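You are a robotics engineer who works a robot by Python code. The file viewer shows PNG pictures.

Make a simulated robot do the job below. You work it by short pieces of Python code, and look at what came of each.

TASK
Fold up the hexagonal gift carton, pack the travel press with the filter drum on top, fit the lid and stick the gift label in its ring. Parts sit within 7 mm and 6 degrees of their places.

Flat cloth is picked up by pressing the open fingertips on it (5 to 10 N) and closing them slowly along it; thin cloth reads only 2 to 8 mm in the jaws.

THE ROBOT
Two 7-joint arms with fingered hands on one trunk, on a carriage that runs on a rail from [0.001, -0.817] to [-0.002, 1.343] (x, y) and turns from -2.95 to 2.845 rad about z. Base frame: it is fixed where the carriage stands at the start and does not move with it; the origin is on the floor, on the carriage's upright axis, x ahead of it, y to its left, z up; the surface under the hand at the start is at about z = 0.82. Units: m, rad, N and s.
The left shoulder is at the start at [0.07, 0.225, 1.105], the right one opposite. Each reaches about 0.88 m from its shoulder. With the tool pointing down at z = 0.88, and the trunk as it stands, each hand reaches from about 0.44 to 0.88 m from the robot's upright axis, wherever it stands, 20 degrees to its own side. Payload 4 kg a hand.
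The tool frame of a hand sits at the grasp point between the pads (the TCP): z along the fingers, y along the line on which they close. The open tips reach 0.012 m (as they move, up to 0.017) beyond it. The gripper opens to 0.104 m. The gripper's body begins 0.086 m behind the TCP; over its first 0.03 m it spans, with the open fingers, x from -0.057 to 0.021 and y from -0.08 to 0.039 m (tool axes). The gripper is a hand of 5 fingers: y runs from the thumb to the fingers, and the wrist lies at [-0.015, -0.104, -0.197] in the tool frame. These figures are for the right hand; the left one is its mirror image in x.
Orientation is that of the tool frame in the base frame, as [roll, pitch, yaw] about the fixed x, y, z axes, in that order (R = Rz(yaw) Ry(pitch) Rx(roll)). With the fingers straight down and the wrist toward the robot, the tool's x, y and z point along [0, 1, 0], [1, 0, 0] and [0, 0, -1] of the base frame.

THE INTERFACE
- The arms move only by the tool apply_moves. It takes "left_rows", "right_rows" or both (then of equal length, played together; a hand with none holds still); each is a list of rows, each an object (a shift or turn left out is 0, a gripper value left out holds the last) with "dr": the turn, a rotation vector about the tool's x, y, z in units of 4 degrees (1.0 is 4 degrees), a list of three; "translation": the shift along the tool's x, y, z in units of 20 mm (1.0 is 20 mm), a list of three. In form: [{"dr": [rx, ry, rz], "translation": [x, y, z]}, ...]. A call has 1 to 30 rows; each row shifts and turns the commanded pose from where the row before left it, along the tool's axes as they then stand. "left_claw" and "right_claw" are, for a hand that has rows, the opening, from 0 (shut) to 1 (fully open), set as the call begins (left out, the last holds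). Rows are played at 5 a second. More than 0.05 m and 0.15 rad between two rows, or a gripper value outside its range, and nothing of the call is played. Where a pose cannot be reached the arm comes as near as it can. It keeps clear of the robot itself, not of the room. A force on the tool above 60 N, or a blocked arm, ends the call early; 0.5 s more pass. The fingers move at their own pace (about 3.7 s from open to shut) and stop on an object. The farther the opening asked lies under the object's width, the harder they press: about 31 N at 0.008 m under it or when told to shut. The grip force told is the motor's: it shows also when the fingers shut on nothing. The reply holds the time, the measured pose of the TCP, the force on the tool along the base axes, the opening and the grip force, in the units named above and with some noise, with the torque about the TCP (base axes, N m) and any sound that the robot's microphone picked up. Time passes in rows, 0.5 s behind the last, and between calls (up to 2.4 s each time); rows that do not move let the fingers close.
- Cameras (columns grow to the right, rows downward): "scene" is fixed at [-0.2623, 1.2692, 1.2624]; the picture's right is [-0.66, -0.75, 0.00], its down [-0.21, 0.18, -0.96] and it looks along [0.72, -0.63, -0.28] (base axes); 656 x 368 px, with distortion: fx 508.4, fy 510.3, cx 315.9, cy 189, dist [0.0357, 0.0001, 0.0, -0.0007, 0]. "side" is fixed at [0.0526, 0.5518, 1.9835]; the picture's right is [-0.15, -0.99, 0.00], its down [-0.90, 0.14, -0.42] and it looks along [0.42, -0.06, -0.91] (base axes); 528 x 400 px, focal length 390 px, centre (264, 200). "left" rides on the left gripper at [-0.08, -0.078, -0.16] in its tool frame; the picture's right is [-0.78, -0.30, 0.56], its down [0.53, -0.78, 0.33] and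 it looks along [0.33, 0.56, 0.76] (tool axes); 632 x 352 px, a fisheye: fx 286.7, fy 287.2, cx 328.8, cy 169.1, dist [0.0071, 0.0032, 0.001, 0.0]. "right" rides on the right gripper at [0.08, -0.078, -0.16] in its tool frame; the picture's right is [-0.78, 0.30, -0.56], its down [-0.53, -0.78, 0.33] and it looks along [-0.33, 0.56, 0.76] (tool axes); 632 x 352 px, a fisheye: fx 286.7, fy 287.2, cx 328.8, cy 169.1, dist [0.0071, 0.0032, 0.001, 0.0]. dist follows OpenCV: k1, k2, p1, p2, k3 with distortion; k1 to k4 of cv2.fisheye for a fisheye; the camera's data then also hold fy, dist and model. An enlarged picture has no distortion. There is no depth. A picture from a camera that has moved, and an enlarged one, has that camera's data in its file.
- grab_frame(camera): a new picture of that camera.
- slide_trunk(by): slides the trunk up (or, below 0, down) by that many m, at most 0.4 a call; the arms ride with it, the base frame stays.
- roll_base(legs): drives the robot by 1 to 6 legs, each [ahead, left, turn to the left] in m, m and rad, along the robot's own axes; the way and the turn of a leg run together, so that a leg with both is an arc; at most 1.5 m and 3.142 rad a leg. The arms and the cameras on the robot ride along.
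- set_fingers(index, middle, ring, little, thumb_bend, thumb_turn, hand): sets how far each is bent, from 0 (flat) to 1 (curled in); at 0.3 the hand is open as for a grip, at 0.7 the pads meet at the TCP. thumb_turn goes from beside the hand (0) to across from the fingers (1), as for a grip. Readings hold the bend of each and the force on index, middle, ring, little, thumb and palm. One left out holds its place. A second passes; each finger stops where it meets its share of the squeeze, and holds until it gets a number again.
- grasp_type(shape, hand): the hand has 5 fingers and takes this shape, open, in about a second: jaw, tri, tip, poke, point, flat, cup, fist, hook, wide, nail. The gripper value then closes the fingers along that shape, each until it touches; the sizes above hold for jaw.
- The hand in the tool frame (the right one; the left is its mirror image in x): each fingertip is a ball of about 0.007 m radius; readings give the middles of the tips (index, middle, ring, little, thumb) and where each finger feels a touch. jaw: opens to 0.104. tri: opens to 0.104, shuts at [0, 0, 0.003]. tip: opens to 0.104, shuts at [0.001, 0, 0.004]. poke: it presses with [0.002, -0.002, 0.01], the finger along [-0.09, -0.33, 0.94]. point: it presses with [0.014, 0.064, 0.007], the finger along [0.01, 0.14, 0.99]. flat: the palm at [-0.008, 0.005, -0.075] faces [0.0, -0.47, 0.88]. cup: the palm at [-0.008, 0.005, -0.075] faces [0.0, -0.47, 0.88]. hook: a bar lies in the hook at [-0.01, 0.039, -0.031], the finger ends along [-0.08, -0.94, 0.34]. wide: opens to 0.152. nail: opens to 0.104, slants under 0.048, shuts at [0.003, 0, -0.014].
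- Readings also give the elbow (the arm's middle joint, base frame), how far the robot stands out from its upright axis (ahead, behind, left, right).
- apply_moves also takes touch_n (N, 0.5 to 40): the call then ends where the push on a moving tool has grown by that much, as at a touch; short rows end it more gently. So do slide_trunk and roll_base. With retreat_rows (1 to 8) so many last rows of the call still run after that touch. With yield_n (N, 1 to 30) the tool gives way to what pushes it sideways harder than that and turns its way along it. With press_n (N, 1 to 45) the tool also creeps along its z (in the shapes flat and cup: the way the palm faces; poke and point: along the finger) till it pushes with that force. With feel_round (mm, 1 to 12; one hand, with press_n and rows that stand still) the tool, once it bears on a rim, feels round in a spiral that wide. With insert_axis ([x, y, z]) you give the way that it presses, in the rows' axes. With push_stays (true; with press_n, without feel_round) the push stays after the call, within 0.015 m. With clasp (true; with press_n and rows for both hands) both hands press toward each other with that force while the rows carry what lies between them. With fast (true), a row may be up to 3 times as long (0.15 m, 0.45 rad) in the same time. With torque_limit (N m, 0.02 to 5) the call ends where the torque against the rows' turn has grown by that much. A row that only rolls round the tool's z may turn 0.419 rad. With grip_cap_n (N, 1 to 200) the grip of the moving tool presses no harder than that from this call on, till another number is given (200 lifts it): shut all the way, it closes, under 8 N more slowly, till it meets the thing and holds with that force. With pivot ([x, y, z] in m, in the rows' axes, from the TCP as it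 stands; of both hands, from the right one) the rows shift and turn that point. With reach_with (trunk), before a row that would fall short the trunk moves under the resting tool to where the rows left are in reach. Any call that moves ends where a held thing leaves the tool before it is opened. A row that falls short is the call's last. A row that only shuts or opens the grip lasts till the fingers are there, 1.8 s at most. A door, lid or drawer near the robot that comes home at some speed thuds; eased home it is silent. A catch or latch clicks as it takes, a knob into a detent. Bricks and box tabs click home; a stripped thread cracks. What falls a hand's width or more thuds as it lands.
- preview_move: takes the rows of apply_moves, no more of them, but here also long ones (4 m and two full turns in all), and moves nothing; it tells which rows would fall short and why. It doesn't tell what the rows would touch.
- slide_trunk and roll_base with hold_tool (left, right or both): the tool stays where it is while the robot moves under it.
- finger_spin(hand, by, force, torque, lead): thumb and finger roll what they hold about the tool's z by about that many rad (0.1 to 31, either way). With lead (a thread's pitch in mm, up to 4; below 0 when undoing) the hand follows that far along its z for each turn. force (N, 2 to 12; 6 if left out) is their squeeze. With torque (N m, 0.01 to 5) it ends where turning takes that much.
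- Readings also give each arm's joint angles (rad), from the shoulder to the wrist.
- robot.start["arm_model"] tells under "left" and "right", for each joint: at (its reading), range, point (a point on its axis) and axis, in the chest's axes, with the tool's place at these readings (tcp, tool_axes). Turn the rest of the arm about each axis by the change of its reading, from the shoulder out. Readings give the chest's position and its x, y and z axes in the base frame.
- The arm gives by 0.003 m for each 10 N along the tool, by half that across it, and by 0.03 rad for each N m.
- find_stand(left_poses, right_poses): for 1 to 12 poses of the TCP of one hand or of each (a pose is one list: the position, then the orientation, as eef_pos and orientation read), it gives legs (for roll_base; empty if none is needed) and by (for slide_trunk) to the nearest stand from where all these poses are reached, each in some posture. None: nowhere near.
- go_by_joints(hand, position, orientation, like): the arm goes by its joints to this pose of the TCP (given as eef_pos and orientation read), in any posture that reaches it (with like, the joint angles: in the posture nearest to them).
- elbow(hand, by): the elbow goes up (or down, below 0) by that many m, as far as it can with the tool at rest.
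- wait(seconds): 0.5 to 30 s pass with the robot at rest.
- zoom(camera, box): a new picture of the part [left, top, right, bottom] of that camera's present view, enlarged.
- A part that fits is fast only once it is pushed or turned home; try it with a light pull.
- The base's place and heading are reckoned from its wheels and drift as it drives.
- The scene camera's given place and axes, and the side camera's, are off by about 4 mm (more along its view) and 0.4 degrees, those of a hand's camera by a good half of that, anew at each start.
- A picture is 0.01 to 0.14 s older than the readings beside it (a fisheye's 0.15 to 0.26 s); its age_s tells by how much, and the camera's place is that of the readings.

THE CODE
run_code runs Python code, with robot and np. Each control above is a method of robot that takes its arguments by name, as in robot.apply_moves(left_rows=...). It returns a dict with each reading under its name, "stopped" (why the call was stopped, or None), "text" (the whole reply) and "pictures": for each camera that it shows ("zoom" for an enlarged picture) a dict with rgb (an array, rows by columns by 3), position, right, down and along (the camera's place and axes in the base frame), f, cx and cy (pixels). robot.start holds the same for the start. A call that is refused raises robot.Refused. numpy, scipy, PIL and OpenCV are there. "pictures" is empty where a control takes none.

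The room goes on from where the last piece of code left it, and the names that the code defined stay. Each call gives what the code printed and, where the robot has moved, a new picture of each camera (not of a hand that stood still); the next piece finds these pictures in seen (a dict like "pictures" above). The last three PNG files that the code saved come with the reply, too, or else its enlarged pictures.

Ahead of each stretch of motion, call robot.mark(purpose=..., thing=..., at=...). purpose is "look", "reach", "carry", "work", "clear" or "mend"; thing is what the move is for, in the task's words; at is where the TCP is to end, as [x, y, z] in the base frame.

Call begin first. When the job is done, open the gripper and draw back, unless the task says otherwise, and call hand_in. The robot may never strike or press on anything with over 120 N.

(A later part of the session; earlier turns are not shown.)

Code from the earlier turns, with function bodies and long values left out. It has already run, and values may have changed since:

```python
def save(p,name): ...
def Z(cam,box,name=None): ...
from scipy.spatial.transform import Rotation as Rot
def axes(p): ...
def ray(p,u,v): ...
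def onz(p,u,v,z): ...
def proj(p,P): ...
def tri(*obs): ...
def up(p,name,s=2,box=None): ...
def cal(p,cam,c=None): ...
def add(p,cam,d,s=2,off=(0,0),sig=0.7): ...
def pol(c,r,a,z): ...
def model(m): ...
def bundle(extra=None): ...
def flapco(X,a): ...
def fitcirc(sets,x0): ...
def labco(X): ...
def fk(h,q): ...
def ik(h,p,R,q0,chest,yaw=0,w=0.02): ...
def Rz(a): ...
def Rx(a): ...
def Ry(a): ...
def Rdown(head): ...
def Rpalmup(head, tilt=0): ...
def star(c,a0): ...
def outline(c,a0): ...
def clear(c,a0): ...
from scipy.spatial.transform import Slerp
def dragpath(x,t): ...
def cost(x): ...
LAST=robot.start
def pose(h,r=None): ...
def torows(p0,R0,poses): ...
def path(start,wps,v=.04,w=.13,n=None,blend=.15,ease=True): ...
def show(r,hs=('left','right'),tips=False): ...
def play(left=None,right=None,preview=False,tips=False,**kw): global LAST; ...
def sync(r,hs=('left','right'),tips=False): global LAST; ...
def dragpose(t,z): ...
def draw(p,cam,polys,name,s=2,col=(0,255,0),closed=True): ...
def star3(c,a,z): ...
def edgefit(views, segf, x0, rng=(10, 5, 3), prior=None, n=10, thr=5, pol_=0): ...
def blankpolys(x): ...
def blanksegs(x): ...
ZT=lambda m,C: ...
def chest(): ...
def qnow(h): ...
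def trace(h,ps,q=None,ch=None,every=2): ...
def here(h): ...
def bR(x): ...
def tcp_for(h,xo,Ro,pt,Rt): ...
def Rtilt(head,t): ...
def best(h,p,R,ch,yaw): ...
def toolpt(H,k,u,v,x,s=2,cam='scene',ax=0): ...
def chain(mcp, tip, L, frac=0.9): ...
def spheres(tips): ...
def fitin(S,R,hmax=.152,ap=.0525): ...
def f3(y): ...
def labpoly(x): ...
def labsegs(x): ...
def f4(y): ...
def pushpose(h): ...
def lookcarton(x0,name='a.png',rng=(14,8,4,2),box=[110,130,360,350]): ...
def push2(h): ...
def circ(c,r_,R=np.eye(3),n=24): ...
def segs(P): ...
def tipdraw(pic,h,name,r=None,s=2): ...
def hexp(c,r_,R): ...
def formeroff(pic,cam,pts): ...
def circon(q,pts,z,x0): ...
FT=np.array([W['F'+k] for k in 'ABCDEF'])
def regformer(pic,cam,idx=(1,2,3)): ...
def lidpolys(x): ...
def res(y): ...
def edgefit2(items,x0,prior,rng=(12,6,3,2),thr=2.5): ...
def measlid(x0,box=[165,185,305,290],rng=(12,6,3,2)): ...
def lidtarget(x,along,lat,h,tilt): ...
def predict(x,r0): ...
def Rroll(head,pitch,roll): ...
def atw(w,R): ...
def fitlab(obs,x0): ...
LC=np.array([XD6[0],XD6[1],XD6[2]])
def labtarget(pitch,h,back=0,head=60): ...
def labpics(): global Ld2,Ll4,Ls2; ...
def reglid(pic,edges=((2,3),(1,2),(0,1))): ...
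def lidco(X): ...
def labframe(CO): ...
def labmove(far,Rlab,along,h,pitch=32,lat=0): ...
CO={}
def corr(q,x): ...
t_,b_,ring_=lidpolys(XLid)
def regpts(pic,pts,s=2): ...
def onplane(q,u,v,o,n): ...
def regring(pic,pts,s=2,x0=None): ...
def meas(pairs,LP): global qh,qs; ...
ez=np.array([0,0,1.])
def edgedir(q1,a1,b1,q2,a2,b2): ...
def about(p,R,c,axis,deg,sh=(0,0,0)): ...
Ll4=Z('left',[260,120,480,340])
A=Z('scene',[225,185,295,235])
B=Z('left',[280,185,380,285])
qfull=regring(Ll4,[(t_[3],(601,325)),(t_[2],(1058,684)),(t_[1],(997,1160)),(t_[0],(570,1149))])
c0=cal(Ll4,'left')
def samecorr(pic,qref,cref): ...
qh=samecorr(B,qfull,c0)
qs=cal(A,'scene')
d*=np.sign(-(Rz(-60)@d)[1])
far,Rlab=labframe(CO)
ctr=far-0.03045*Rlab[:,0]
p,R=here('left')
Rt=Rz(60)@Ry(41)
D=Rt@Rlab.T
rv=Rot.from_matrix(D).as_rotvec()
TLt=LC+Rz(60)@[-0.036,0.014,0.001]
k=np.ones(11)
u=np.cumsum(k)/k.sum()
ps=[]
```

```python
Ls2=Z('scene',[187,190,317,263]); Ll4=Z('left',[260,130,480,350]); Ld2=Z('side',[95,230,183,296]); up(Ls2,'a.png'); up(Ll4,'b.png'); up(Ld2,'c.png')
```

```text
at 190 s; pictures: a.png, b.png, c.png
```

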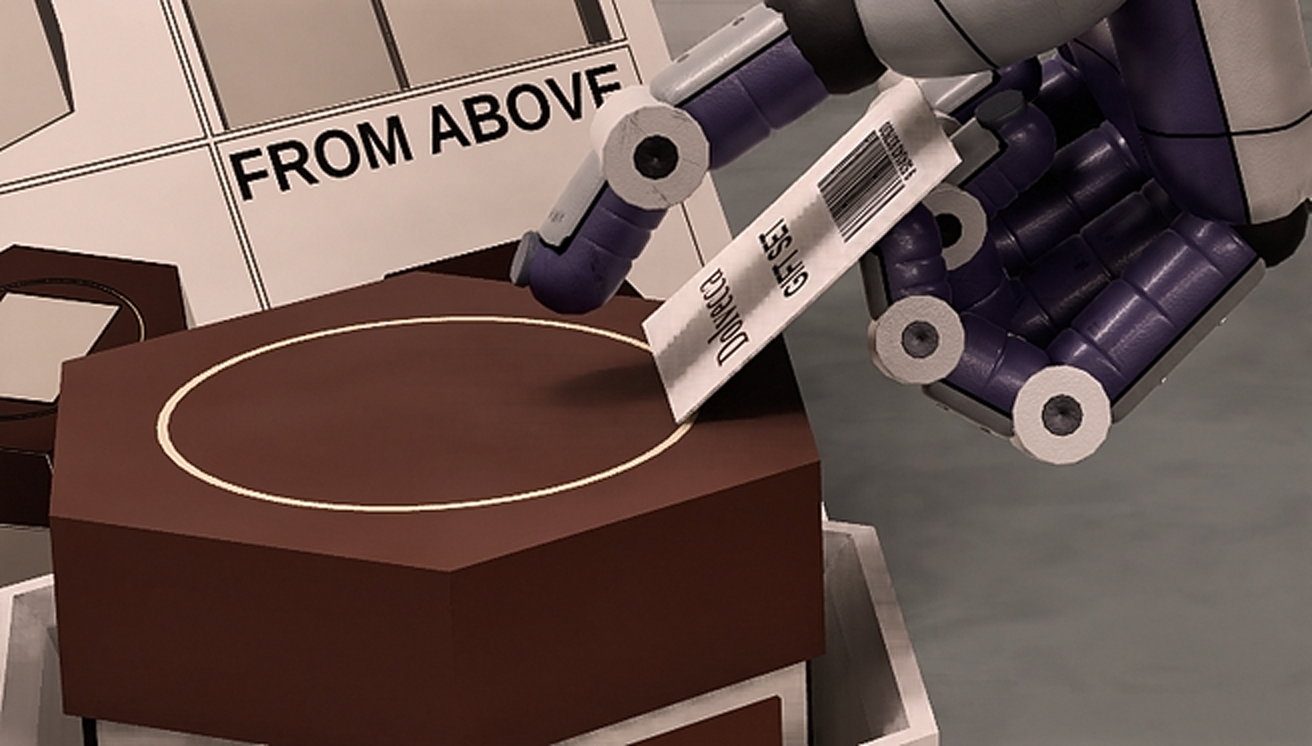

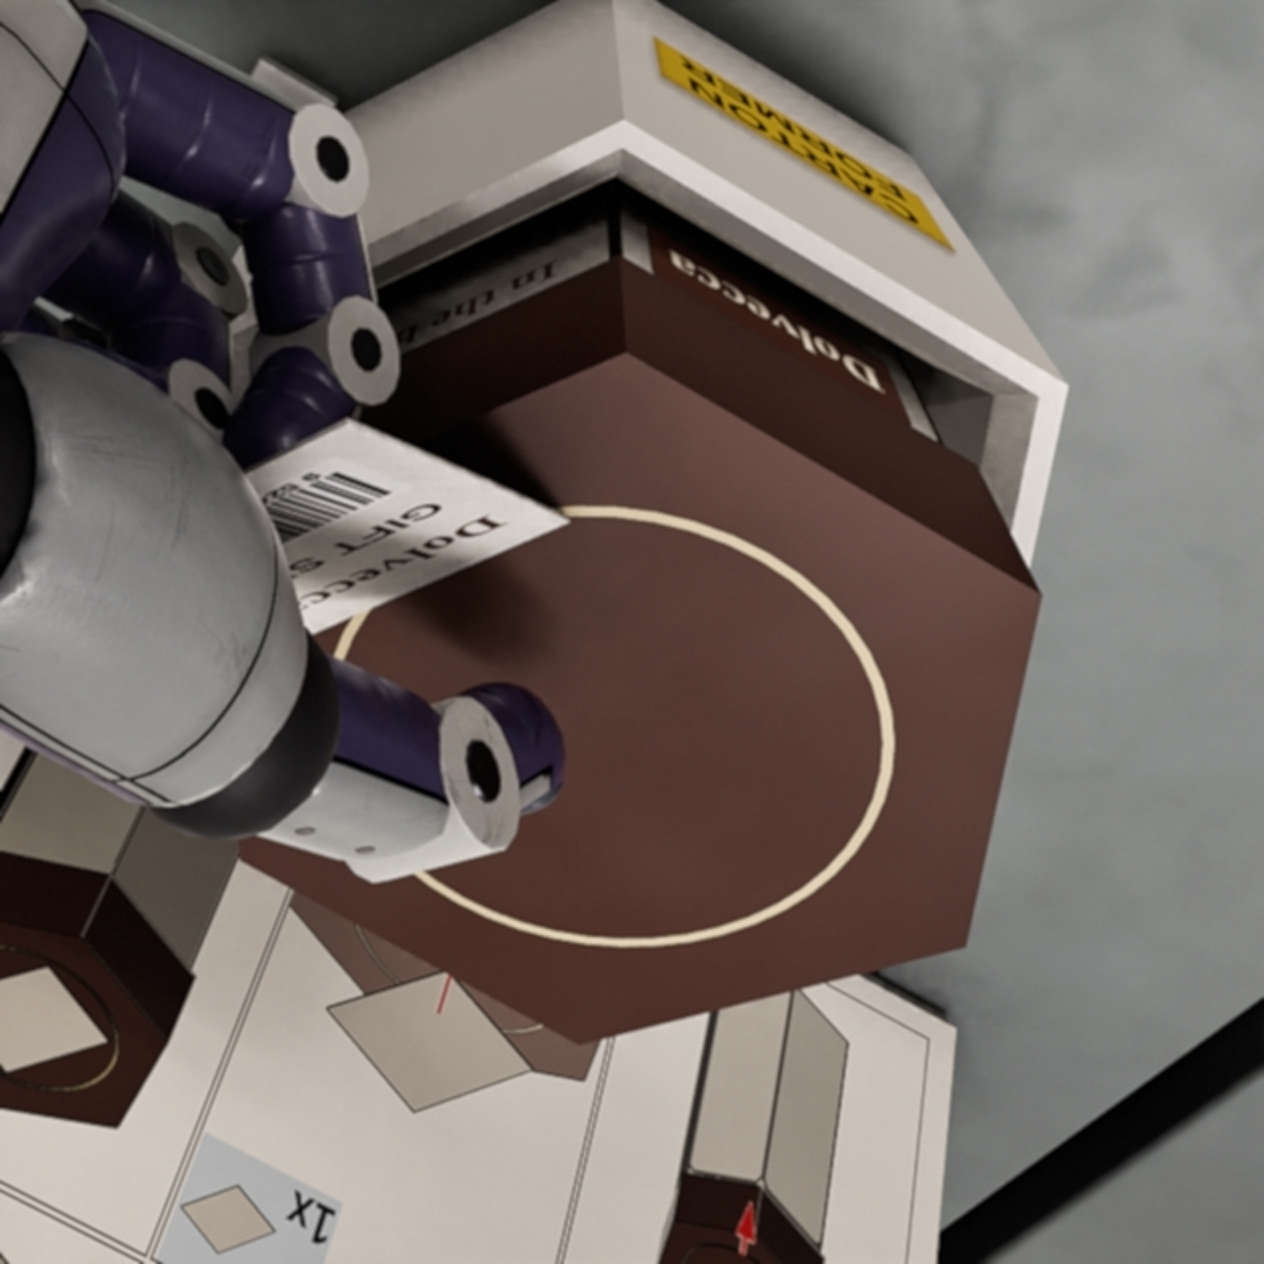

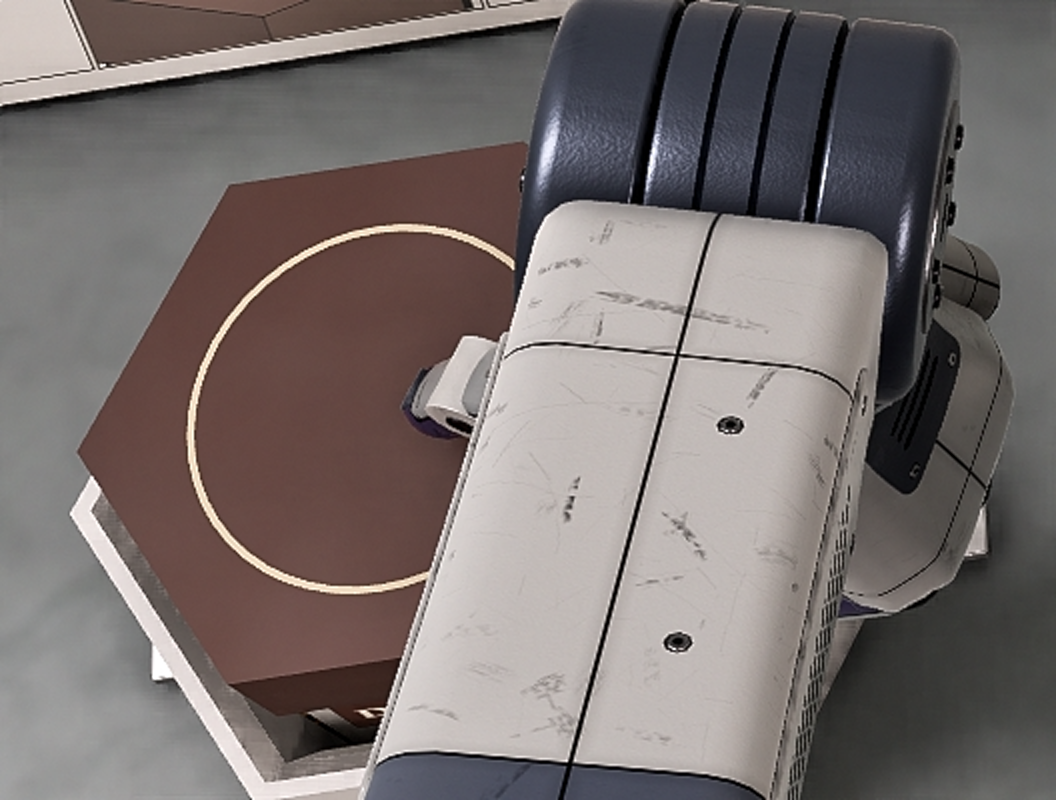

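```python
r=robot.set_fingers(index=0.815,hand='left'); sync(r,['left'],tips=True)
```

```text
t 191.6 stopped None | chest axes: [[1.0, 0.0007, 0.0], [-0.0007, 1.0, 0.0], [0.0, 0.0, 1.0]]
   left_mean force [-0.07, 0.02, -0.14]
   right_mean force [-0.25, 0.01, 0.21]
  left [0.3716 0.8252 0.9635] [-2.289 -0.002 -0.385] F [-0.2, 0.3, 0.1] T [0.01, -0.02, 0.01] open 0.0231 grip 0.0 ff [0.1, 0.0, 0.0, 0.0, 0.0, 0.1]
     q [0.927, 1.574, -1.494, 1.632, 1.293, -0.951, -1.751] elbow [0.0853, 0.7469, 1.3474]
     tips [[-0.005, -0.0153, -0.022], [0.0084, -0.0017, -0.0592], [0.0249, -0.0042, -0.0664], [0.0359, -0.0062, -0.0711], [0.002, -0.043, 0.0029]] bend [0.83, 1.0, 1.0, 1.0, 0.39, 1.0]
  chest [-0.001, 0.1788, 1.3546] [0.0009, 0.1807, -0.004]
at 192 s; pictures: scene, left, side
```

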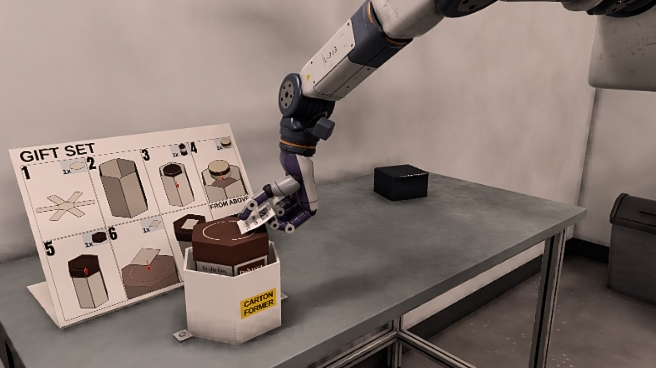

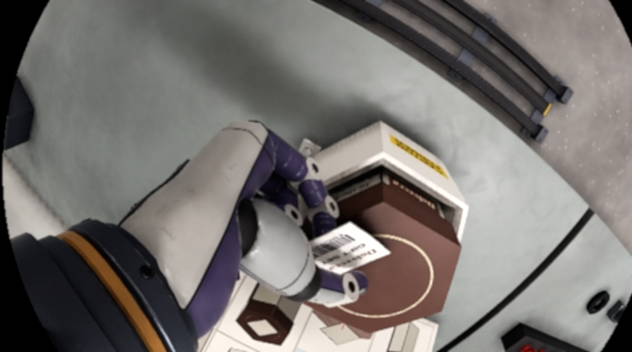

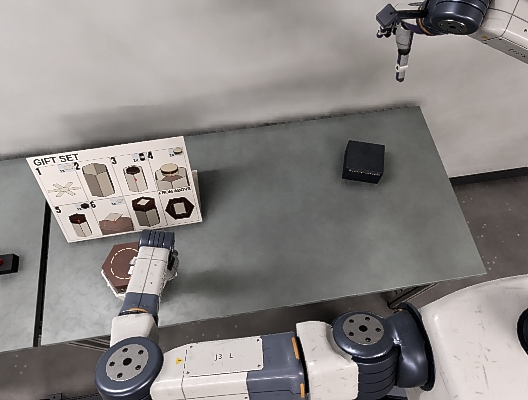

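```python
Ls2=Z('scene',[187,190,317,263]); Ll4=Z('left',[260,130,480,350]); up(Ls2,'a.png'); up(Ll4,'b.png')
```

```text
at 192 s; pictures: a.png, b.png
```

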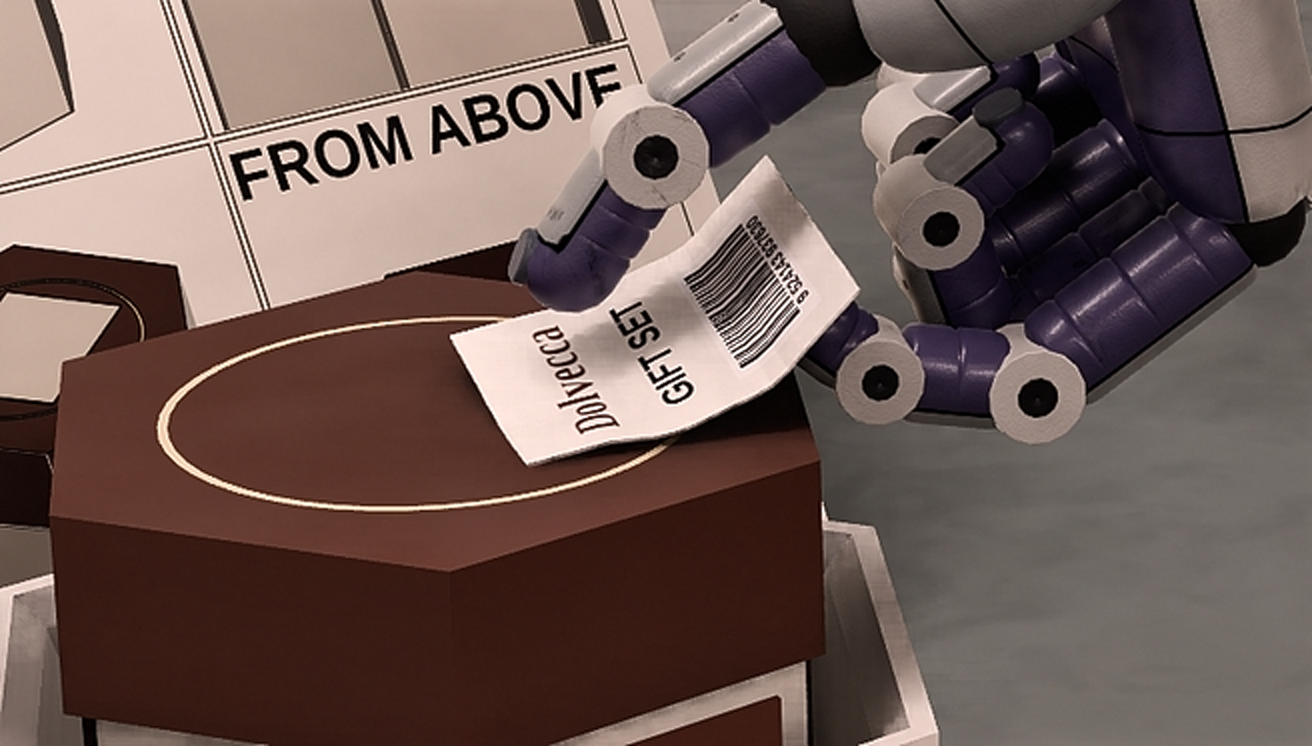

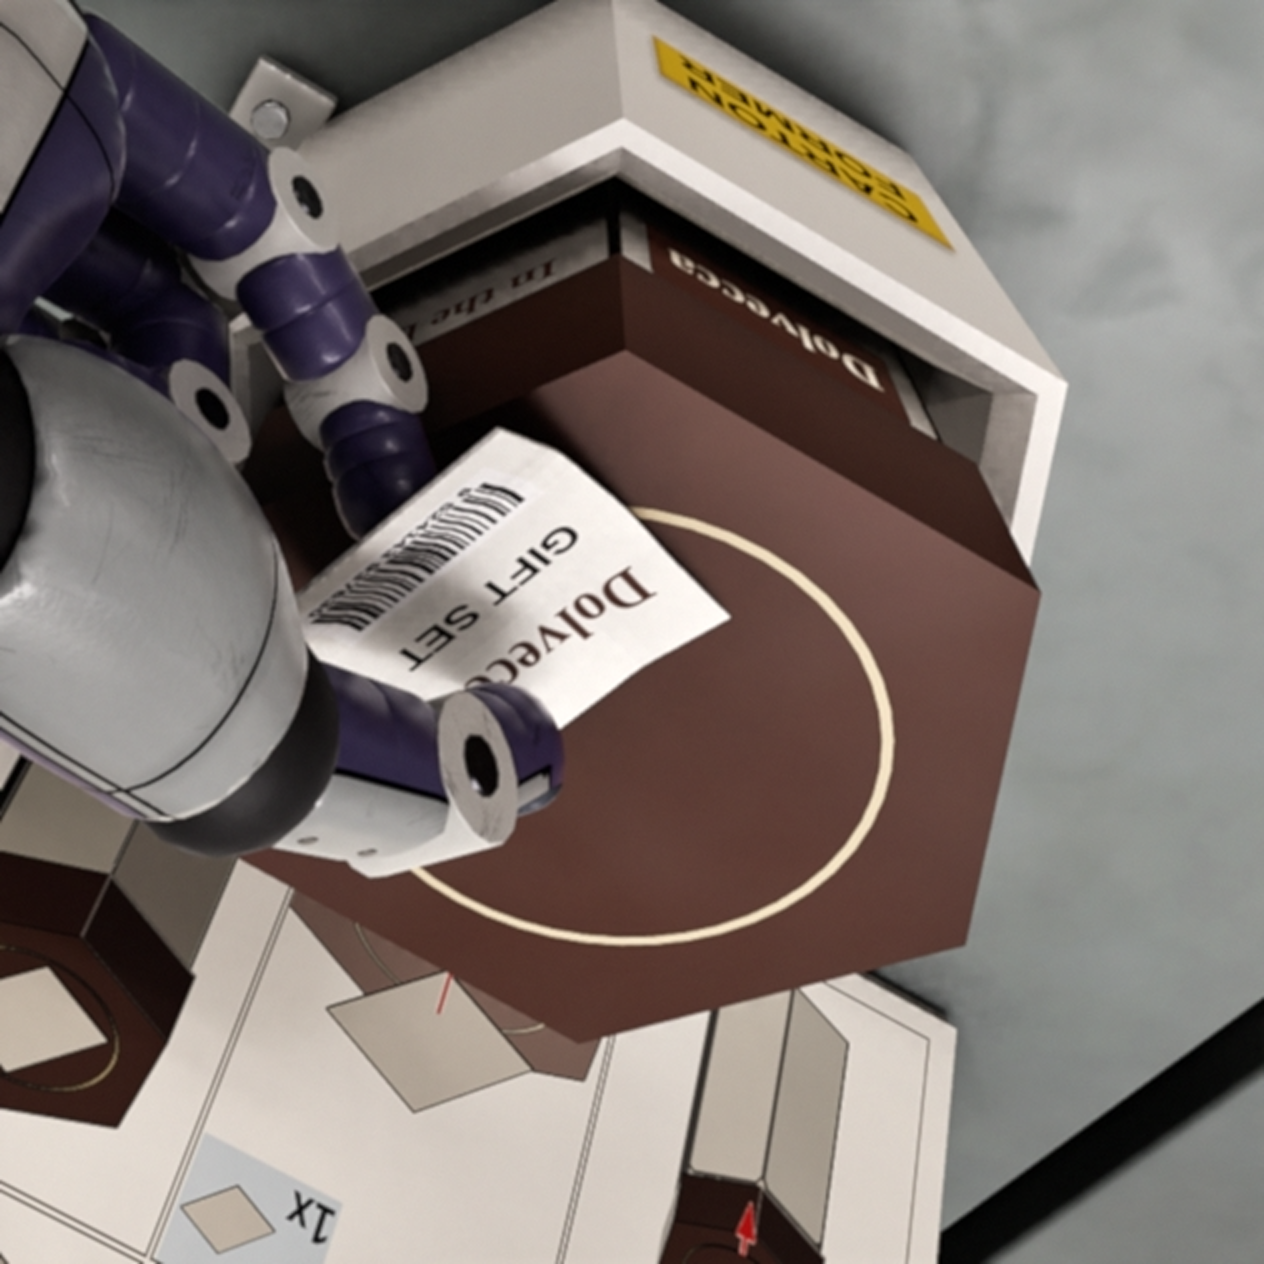

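```python
meas((('TL',(527,464),(732,618)),('BL',(860,290),(498,428)),('K2',(775,385),(556,449)),('BR',(767,155),(298,592)),('DIP',(880,382),(400,361)),('PIP',(1038,397),(307,196))),[(t_[3],(626,351)),(t_[2],(1041,594)),(t_[1],(965,945)),(t_[0],(582,1043))])
o=LC+[0,0,.0006]; CO['TR']=onplane(qs,449,335,o,ez); a,b=lidco(CO['TL']),lidco(CO['TR']); d=a-b; print('TR',b.round(4),'yaw',np.degrees(np.arctan2(-d[0],d[1])),np.linalg.norm(d))
```

```text
cam [ 0.0044 -0.0026  0.0002  0.0044  0.0017  0.0039] n 42 rms 0.3
TL [-0.0129  0.0275  0.0004] 0.0 tool [-0.0292 -0.0369  0.0278]
BL [-0.0652  0.0198  0.0221] 0.0002 tool [-0.0288 -0.0184 -0.0263]
K2 [-0.0517  0.0201  0.0075] 0.0002 tool [-0.0273 -0.0162 -0.0066]
BR [-0.057  -0.0113  0.0322] 0.0037 tool [ 0.0031 -0.0285 -0.03  ]
DIP [-0.0696  0.0056  0.0014] 0.0003 tool [-0.0154  0.0014 -0.0174]
PIP [-0.0949  0.0051 -0.0032] 0.0003 tool [-0.0185  0.0213 -0.0333]
tip 0 [-0.0607 -0.0036  0.0169]
tip 4 [-0.0231 -0.0054  0.0214]
TR [-0.0035 -0.0314  0.0006] yaw 9.118294341758324 0.05963617906911193
at 192 s; pictures: none, as the robot has not moved
```

```python
def atdist(q,uv,X0,L):
    a,d=ray(q,uv[0]/2,uv[1]/2); t0=(X0-a)@d; h2=np.sum((X0-a)**2)-t0**2; return a+d*(t0+np.sqrt(L*L-h2))
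CO['TR']=atdist(qs,(449,335),CO['TL'],0.0464); CO['BR']=atdist(qs,(767,155),CO['BL'],0.0464); print(lidco(CO['TR']).round(4),lidco(CO['BR']).round(4))
ey=(CO['TL']-CO['TR'])+(CO['BL']-CO['BR']); ey/=np.linalg.norm(ey); print('lat axis',(Rz(-60)@ey).round(3))
Mn=(CO['BL']+CO['BR'])/2; Km=CO['K2']-0.02325*ey; Fm=(CO['TL']+CO['TR'])/2
p0,R0=pose('left'); LB={k:R0.T@(X-p0) for k,X in (('M',Mn),('K',Km),('F',Fm),('DIP',CO['DIP']-0.008*ey),('PIP',CO['PIP']-0.009*ey))}; eyt=R0.T@ey
r=robot.set_fingers(thumb_bend=0.53,hand='left'); sync(r,['left'],tips=True)
LB['TH']=np.array(LAST['left_fingertips'][4]); LB['IX']=np.array(LAST['left_fingertips'][0])
def Rlevel(eyt,phi):
    z=np.array([0,0,1.])-eyt*eyt[2]; z/=np.linalg.norm(z); A_=np.c_[z,eyt,np.cross(z,eyt)]
    return Rz(60)@Ry(phi)@A_.T
for phi in (52,56,60,64):
    R2=Rlevel(eyt,phi); print(phi,{k:(Rz(-60)@R2@(v-LB['TH'])+[0,0,.0075]).round(4).tolist() for k,v in LB.items()})
print((Rz(-60)@R2).round(2))
```

```text
[-0.0032 -0.0176  0.0056] [-0.0553 -0.0248  0.0303]
lat axis [-0.213  0.966 -0.145]
t 193.0 stopped None | chest axes: [[1.0, 0.0007, 0.0], [-0.0007, 1.0, 0.0], [0.0, 0.0, 1.0]]
   left_mean force [-0.01, -0.09, 0.13]
   right_mean force [-0.1, -0.02, 0.18]
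  left [0.3716 0.8252 0.9634] [-2.289 -0.002 -0.385] F [0.2, -0.1, -0.2] T [0.02, -0.03, 0.0] open 0.0108 grip 0.2 ff [0.2, 0.0, 0.1, 0.0, 0.0, 0.1]
     q [0.927, 1.574, -1.494, 1.632, 1.293, -0.951, -1.751] elbow [0.0853, 0.7469, 1.3474]
     tips [[-0.0053, -0.0133, -0.0154], [0.0084, -0.0017, -0.0592], [0.0249, -0.0042, -0.0664], [0.0359, -0.0062, -0.0711], [-0.0028, -0.0313, 0.0032]] bend [0.81, 1.0, 1.0, 1.0, 0.44, 1.0]
  chest [-0.001, 0.1788, 1.3546] [0.0009, 0.1807, -0.004]
52 {'M': [-0.0254, 0.0035, 0.0269], 'K': [-0.0153, 0.0029, 0.0092], 'F': [0.022, 0.0029, -0.0059], 'DIP': [-0.0369, 0.0089, 0.0056], 'PIP': [-0.062, 0.0135, 0.0065], 'TH': [0.0, 0.0, 0.0075], 'IX': [-0.0253, 0.0046, 0.0116]}
56 {'M': [-0.0239, 0.0035, 0.0287], 'K': [-0.0151, 0.0029, 0.0103], 'F': [0.021, 0.0029, -0.0074], 'DIP': [-0.0369, 0.0089, 0.0082], 'PIP': [-0.0619, 0.0135, 0.0108], 'TH': [0.0, 0.0, 0.0075], 'IX': [-0.0249, 0.0046, 0.0134]}
60 {'M': [-0.0224, 0.0035, 0.0303], 'K': [-0.0149, 0.0029, 0.0114], 'F': [0.0199, 0.0029, -0.0088], 'DIP': [-0.0368, 0.0089, 0.0108], 'PIP': [-0.0615, 0.0135, 0.0151], 'TH': [0.0, 0.0, 0.0075], 'IX': [-0.0244, 0.0046, 0.0151]}
64 {'M': [-0.0208, 0.0035, 0.0318], 'K': [-0.0146, 0.0029, 0.0124], 'F': [0.0187, 0.0029, -0.0102], 'DIP': [-0.0365, 0.0089, 0.0133], 'PIP': [-0.0608, 0.0135, 0.0194], 'TH': [0.0, 0.0, 0.0075], 'IX': [-0.0239, 0.0046, 0.0168]}
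[[-0.13 -0.89  0.44]
 [-0.99  0.16  0.04]
 [-0.1  -0.43 -0.9 ]]
at 193 s; pictures: scene, left, side
```

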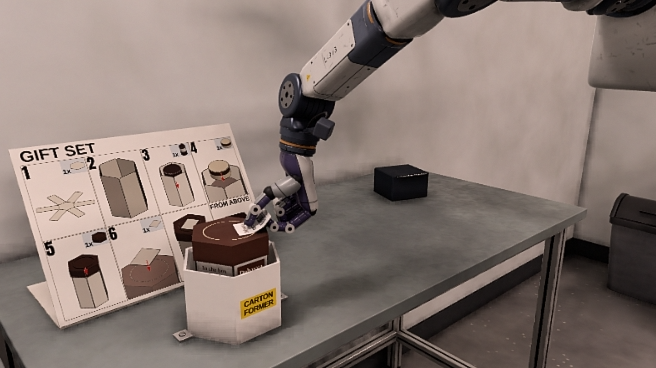

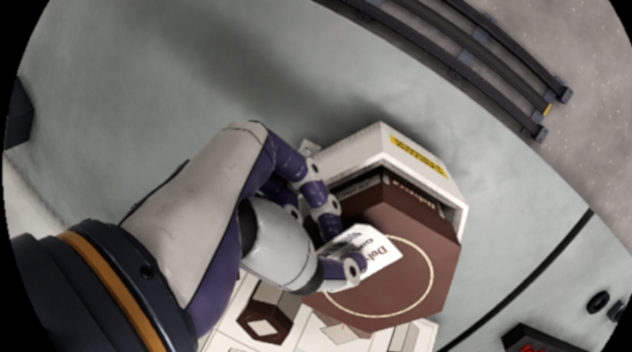

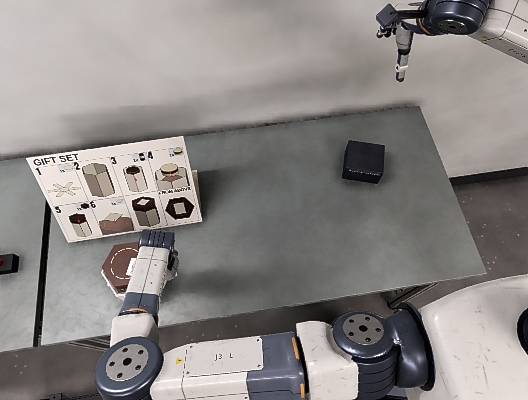

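```python
Ls2=Z('scene',[207,195,307,251]); Ll4=Z('left',[260,130,480,350]); up(Ls2,'a.png'); up(Ll4,'b.png')
```

```text
at 193 s; pictures: a.png, b.png
```

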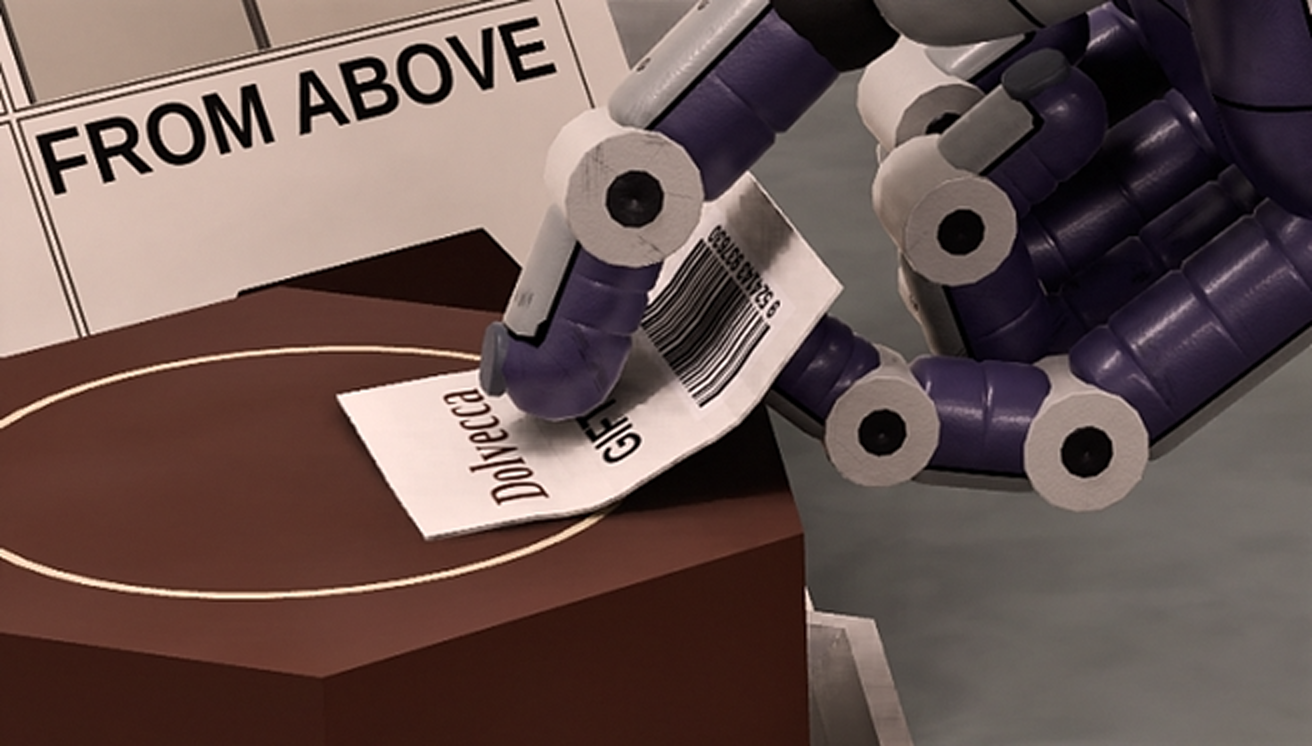

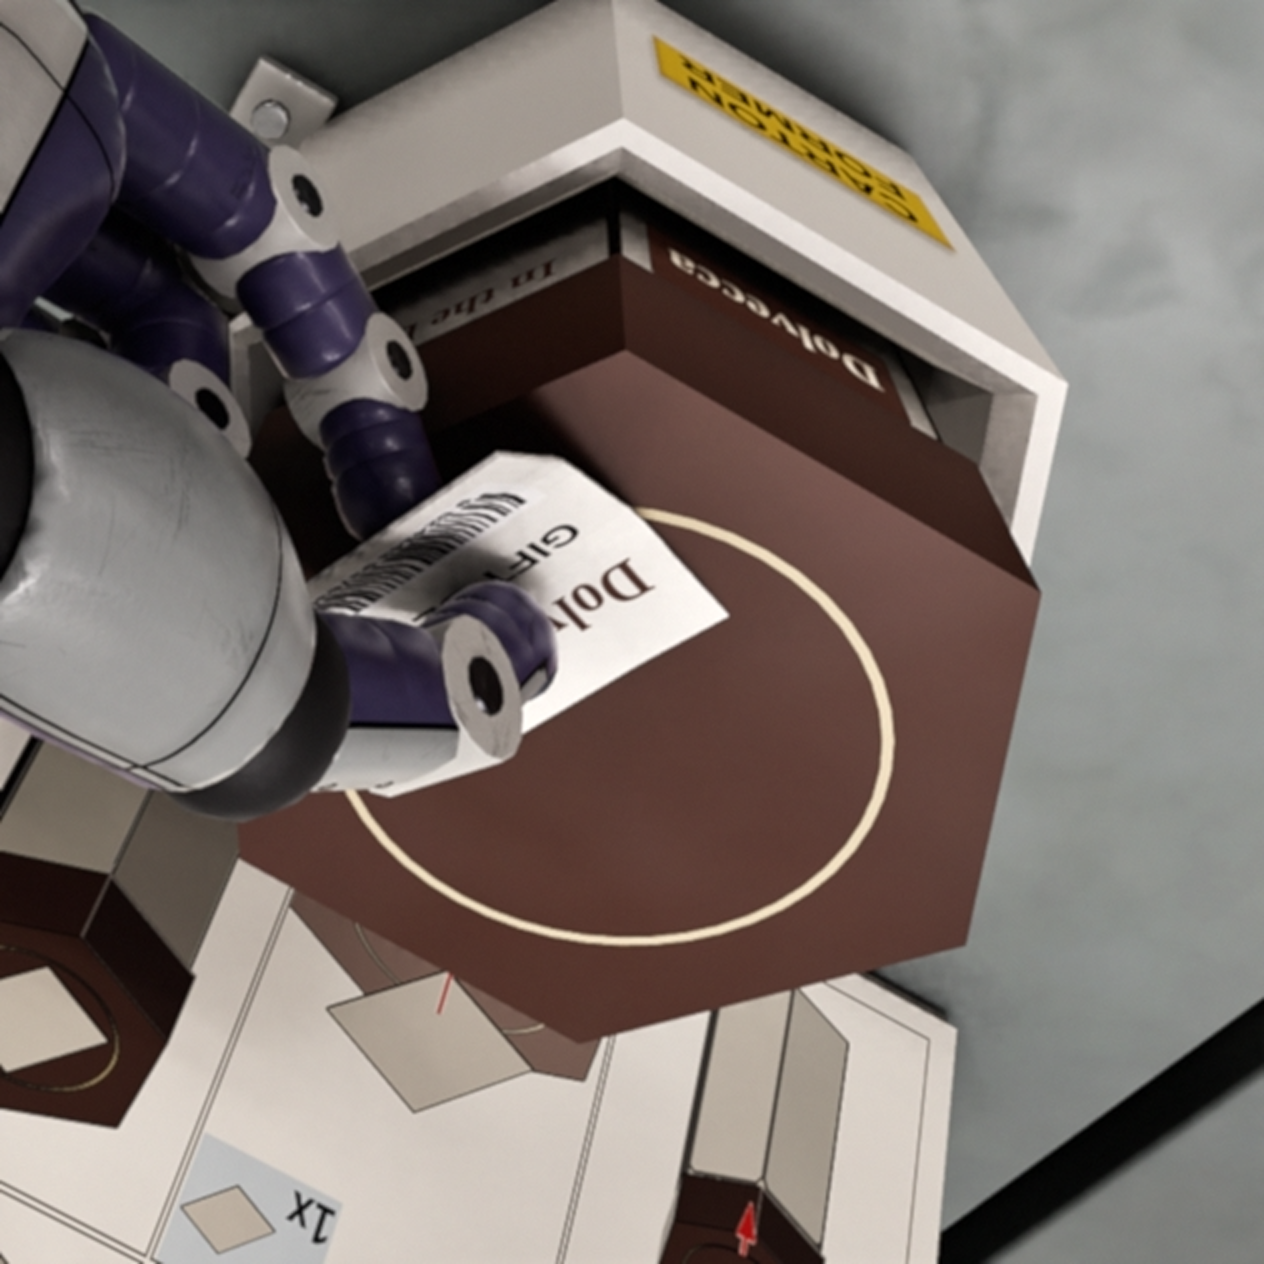

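```python
meas((('TL',(425,539),(730,616)),('BL',(843,287),(498,452)),('K2',(725,437),(558,457))),[(t_[3],(626,351)),(t_[2],(1041,594)),(t_[1],(965,945)),(t_[0],(582,1043))])
CO['TR']=atdist(qs,(335,396),CO['TL'],0.0464); CO['BR']=atdist(qs,(750,172),CO['BL'],0.0464); print(lidco(CO['TR']).round(4),lidco(CO['BR']).round(4))
ey=(CO['TL']-CO['TR'])+(CO['BL']-CO['BR']); ey/=np.linalg.norm(ey); print('lat axis',(Rz(-60)@ey).round(3))
p,R=here('left'); eyt=R.T@ey
LB['K']=R.T@(CO['K2']-0.02325*ey-p); LB['F']=R.T@((CO['TL']+CO['TR'])/2-p); LB['M']=R.T@((CO['BL']+CO['BR'])/2-p)
R2=Rlevel(eyt,61); rel={k:(Rz(-60)@R2@(v-LB['TH'])+[0,0,.0075]).round(4) for k,v in LB.items()}; print(rel)
THt=LC+Rz(60)@[0.0305-0.0215,-(rel['K'][1]+rel['F'][1]+rel['M'][1])/3,0.0075+0.0045]; p2=THt-R2@LB['TH']
sl=Slerp([0,1],Rot.from_matrix([R,R2])); R1=sl(0.45).as_matrix(); TH0=p+R@LB['TH']; p1=TH0+Rz(60)@[0.003,0,0.008]-R1@LB['TH']
ps=path((p,R),[(p1,R1),(p2,R2)],v=.02,w=.1,n=10)
for a,b in ps: print({k:lidco(a+b@LB[k]).round(4).tolist() for k in ('TH','IX','DIP','PIP')})
assert all(np.hypot(min(0,lidco(a+b@LB[k])[0]+.0573),lidco(a+b@LB[k])[2])>.0105 for a,b in ps for k in ('IX','DIP','PIP'))
robot.mark(purpose='carry',thing='gift label',at=[float(x) for x in p2])
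r=play(left=ps,touch_n=3,tips=True)
```

```text
cam [ 0.0043 -0.0025  0.0005  0.0037  0.0019  0.0038] n 46 rms 0.29
TL [-0.0131  0.0273  0.0001] 0.0 tool [-0.0291 -0.0366  0.0277]
BL [-0.0638  0.0193  0.025 ] 0.0002 tool [-0.0281 -0.0215 -0.0273]
K2 [-0.0497  0.0194  0.0068] 0.0006 tool [-0.0263 -0.0171 -0.0048]
tip 0 [-0.0572 -0.0028  0.011 ]
tip 4 [-0.0312 -0.0017  0.0123]
[-0.0046 -0.0183  0.0018] [-0.0572 -0.0266  0.0248]
lat axis [-0.164  0.986 -0.017]
{'M': array([-0.0232,  0.0027,  0.0293]), 'K': array([-0.0156,  0.0007,  0.0077]), 'F': array([ 0.0179,  0.0027, -0.011 ]), 'DIP': array([-0.0374,  0.0058,  0.0106]), 'PIP': array([-0.0624,  0.0086,  0.015 ]), 'TH': array([0.    , 0.    , 0.0075]), 'IX': array([-0.0247,  0.0032,  0.0151])}
{'TH': [-0.0308, -0.0017, 0.0132], 'IX': [-0.0568, -0.0026, 0.0124], 'DIP': [-0.0677, -0.0018, 0.004], 'PIP': [-0.0929, -0.003, 0.0]}
{'TH': [-0.03, -0.0017, 0.0153], 'IX': [-0.056, -0.0021, 0.0154], 'DIP': [-0.0672, -0.0011, 0.0075], 'PIP': [-0.0926, -0.0019, 0.0045]}
{'TH': [-0.0293, -0.0017, 0.0173], 'IX': [-0.0553, -0.0016, 0.0185], 'DIP': [-0.0667, -0.0004, 0.011], 'PIP': [-0.0922, -0.0007, 0.009]}
{'TH': [-0.0275, -0.0017, 0.0187], 'IX': [-0.0534, -0.0011, 0.0209], 'DIP': [-0.0651, 0.0003, 0.0138], 'PIP': [-0.0906, 0.0005, 0.0129]}
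{'TH': [-0.0233, -0.0018, 0.0189], 'IX': [-0.0491, -0.0007, 0.0221], 'DIP': [-0.0611, 0.001, 0.0155], 'PIP': [-0.0866, 0.0016, 0.0155]}
{'TH': [-0.0169, -0.0018, 0.0179], 'IX': [-0.0425, -0.0002, 0.0221], 'DIP': [-0.0547, 0.0016, 0.0159], 'PIP': [-0.0801, 0.0027, 0.017]}
{'TH': [-0.0092, -0.0019, 0.0162], 'IX': [-0.0346, 0.0002, 0.0214], 'DIP': [-0.047, 0.0023, 0.0157], 'PIP': [-0.0724, 0.0039, 0.0177]}
{'TH': [-0.0016, -0.0019, 0.0144], 'IX': [-0.0267, 0.0006, 0.0206], 'DIP': [-0.0393, 0.0029, 0.0155], 'PIP': [-0.0645, 0.005, 0.0185]}
{'TH': [0.006, -0.002, 0.0127], 'IX': [-0.0188, 0.001, 0.0199], 'DIP': [-0.0315, 0.0036, 0.0152], 'PIP': [-0.0566, 0.0061, 0.0192]}
{'TH': [0.009, -0.002, 0.012], 'IX': [-0.0157, 0.0012, 0.0196], 'DIP': [-0.0284, 0.0038, 0.0151], 'PIP': [-0.0534, 0.0065, 0.0195]}
left 10 rows; off by [ 0.0007 -0.0008  0.0011] 0.0055
t 195.6 stopped None | chest axes: [[1.0, 0.0007, 0.0], [-0.0007, 1.0, 0.0002], [0.0, -0.0002, 1.0]]
   left joints allow a turn about the tool's z of [1.222, -2.269]
  left [0.3858 0.8554 0.9733] [-2.635  0.001 -0.549] F [-1.2, -0.4, 0.8] T [-0.01, -0.01, 0.01] open 0.0109 grip 0.1 ff [0.2, 0.1, 0.0, 0.0, 0.0, 0.0]
     q [0.981, 1.45, -1.41, 1.18, 1.772, -1.26, -2.452] elbow [0.1235, 0.7401, 1.3229]
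     tips [[-0.0057, -0.013, -0.0167], [0.0084, -0.0017, -0.0592], [0.0249, -0.0042, -0.0664], [0.0359, -0.0062, -0.0711], [-0.0036, -0.0302, 0.0034]] bend [0.81, 1.0, 1.0, 1.0, 0.44, 1.0]
  chest [-0.001, 0.1787, 1.3546] [0.0009, 0.1807, -0.004]
at 196 s; pictures: scene, left, side
```

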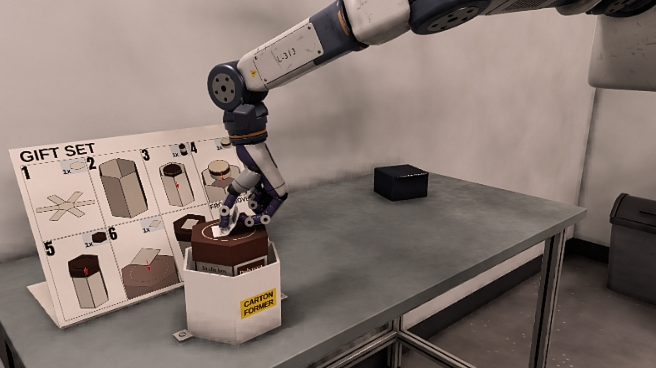

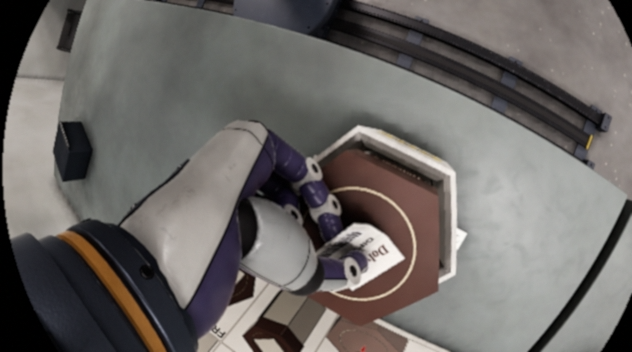

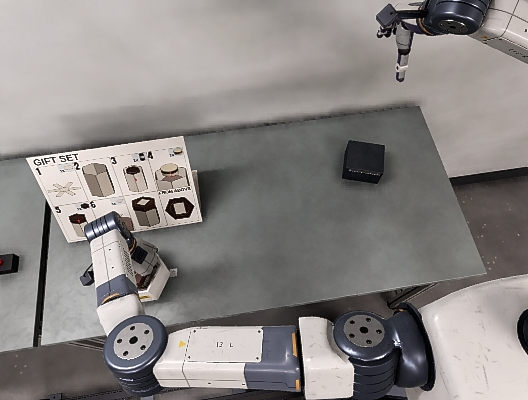

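```python
Ls2=Z('scene',[177,190,287,252]); Ll4=Z('left',[260,130,480,350]); up(Ls2,'a.png'); up(Ll4,'b.png')
```

```text
at 196 s; pictures: a.png, b.png
```

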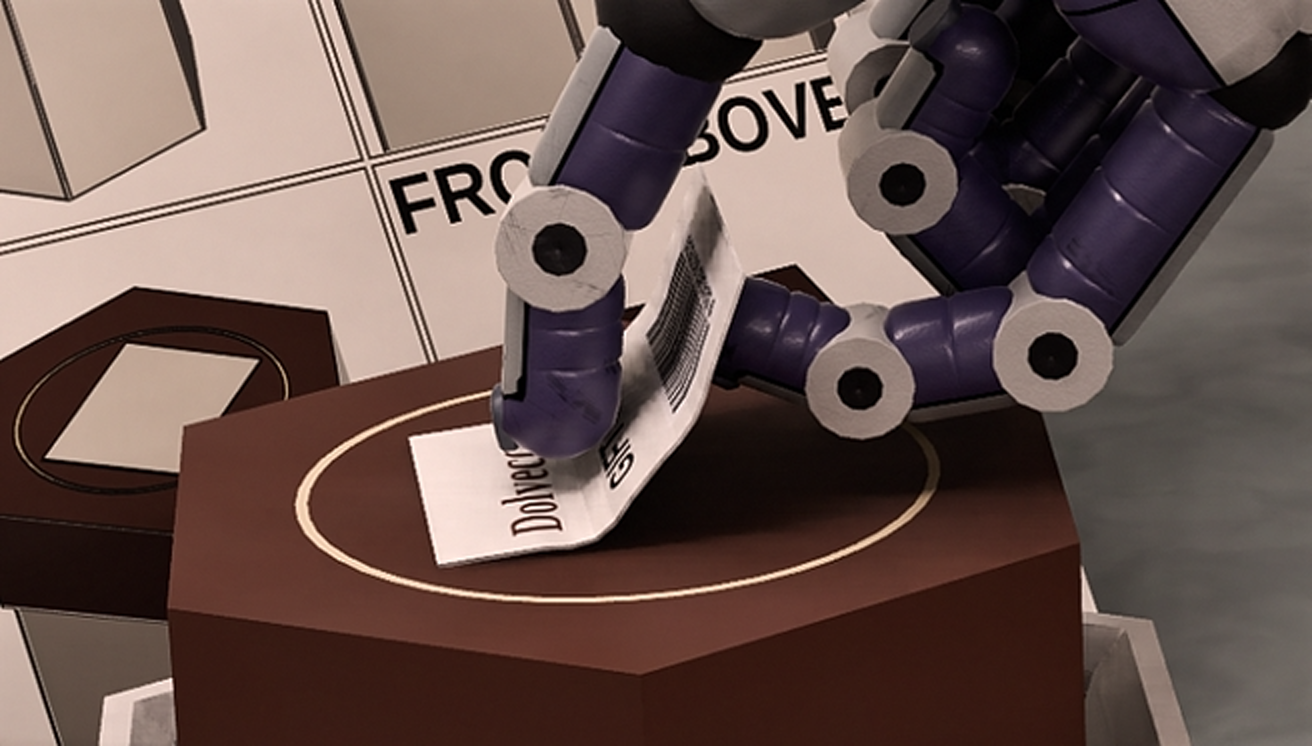

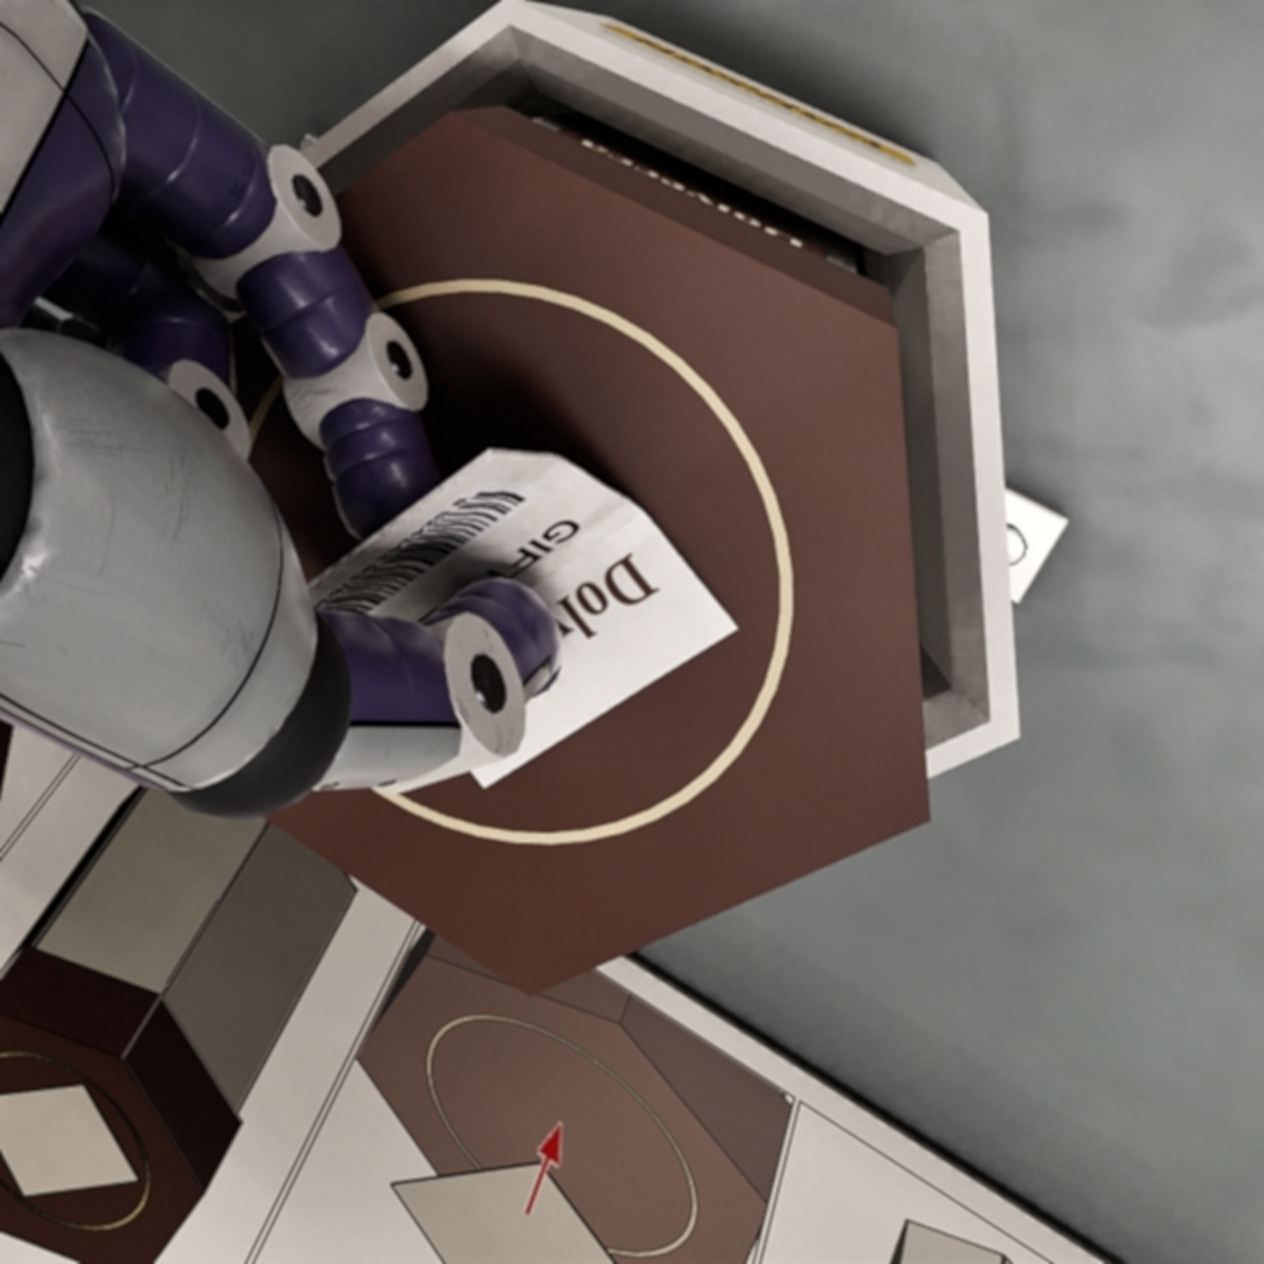

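```python
def lidshift(qs,uvs):
    d=np.array([lidco(onplane(qs,*uv,LC,ez))-lidco(t_[i]) for i,uv in uvs.items()]); print('lid shift',d.round(4).tolist()); return d.mean(0)
meas((('TL',(438,567),(739,628)),('TR',(408,436),(485,789)),('BL',(747,279),(490,448)),('K',(598,541),(632,500)),('K2',(690,430),(556,455))),[(t_[3],(455,111)),(t_[2],(896,326)),(t_[1],(930,820)),(t_[0],(531,996))])
lidshift(qs,{0:(184,426),1:(168,608),2:(640,674),3:(1080,543)})
a,b=[lidco(onplane(qh,*uv,LC+[0,0,.0008],ez)) for uv in ((739,628),(485,789))]; d=a-b; print('rel. lid',a.round(4),b.round(4),((a+b)/2).round(4),'yaw',np.degrees(np.arctan2(-d[0],d[1])),np.linalg.norm(d))
A=Z('scene',[208,212,253,242]); up(A,'a.png')
```

```text
cam [ 0.0047 -0.001  -0.0003  0.0046  0.0025  0.0011] n 42 rms 0.5
TL [ 0.025   0.0258 -0.0004] 0.0005 tool [-0.0319 -0.0383  0.0227]
TR [ 0.0285 -0.0209  0.0003] 0.0006 tool [ 0.0147 -0.0428  0.0242]
BL [-0.0161  0.0234  0.035 ] 0.0009 tool [-0.0285 -0.0197 -0.0282]
K [0.0037 0.0234 0.0005] 0.0015 tool [-0.0289 -0.0203  0.0116]
K2 [-0.0086  0.0227  0.0146] 0.0014 tool [-0.0279 -0.0164 -0.0068]
tip 0 [-0.0169  0.0007  0.0217]
tip 4 [ 0.0078 -0.0021  0.0124]
lid shift [[0.0016, 0.001, 0.0], [0.0013, 0.001, 0.0], [0.0014, 0.0005, 0.0], [0.0015, 0.0006, 0.0]]
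rel. lid [0.0241 0.0263 0.0008] [ 0.0277 -0.0204  0.0008] [0.0259 0.0029 0.0008] yaw 4.394766441607293 0.046826631741452455
at 196 s; pictures: a.png
```

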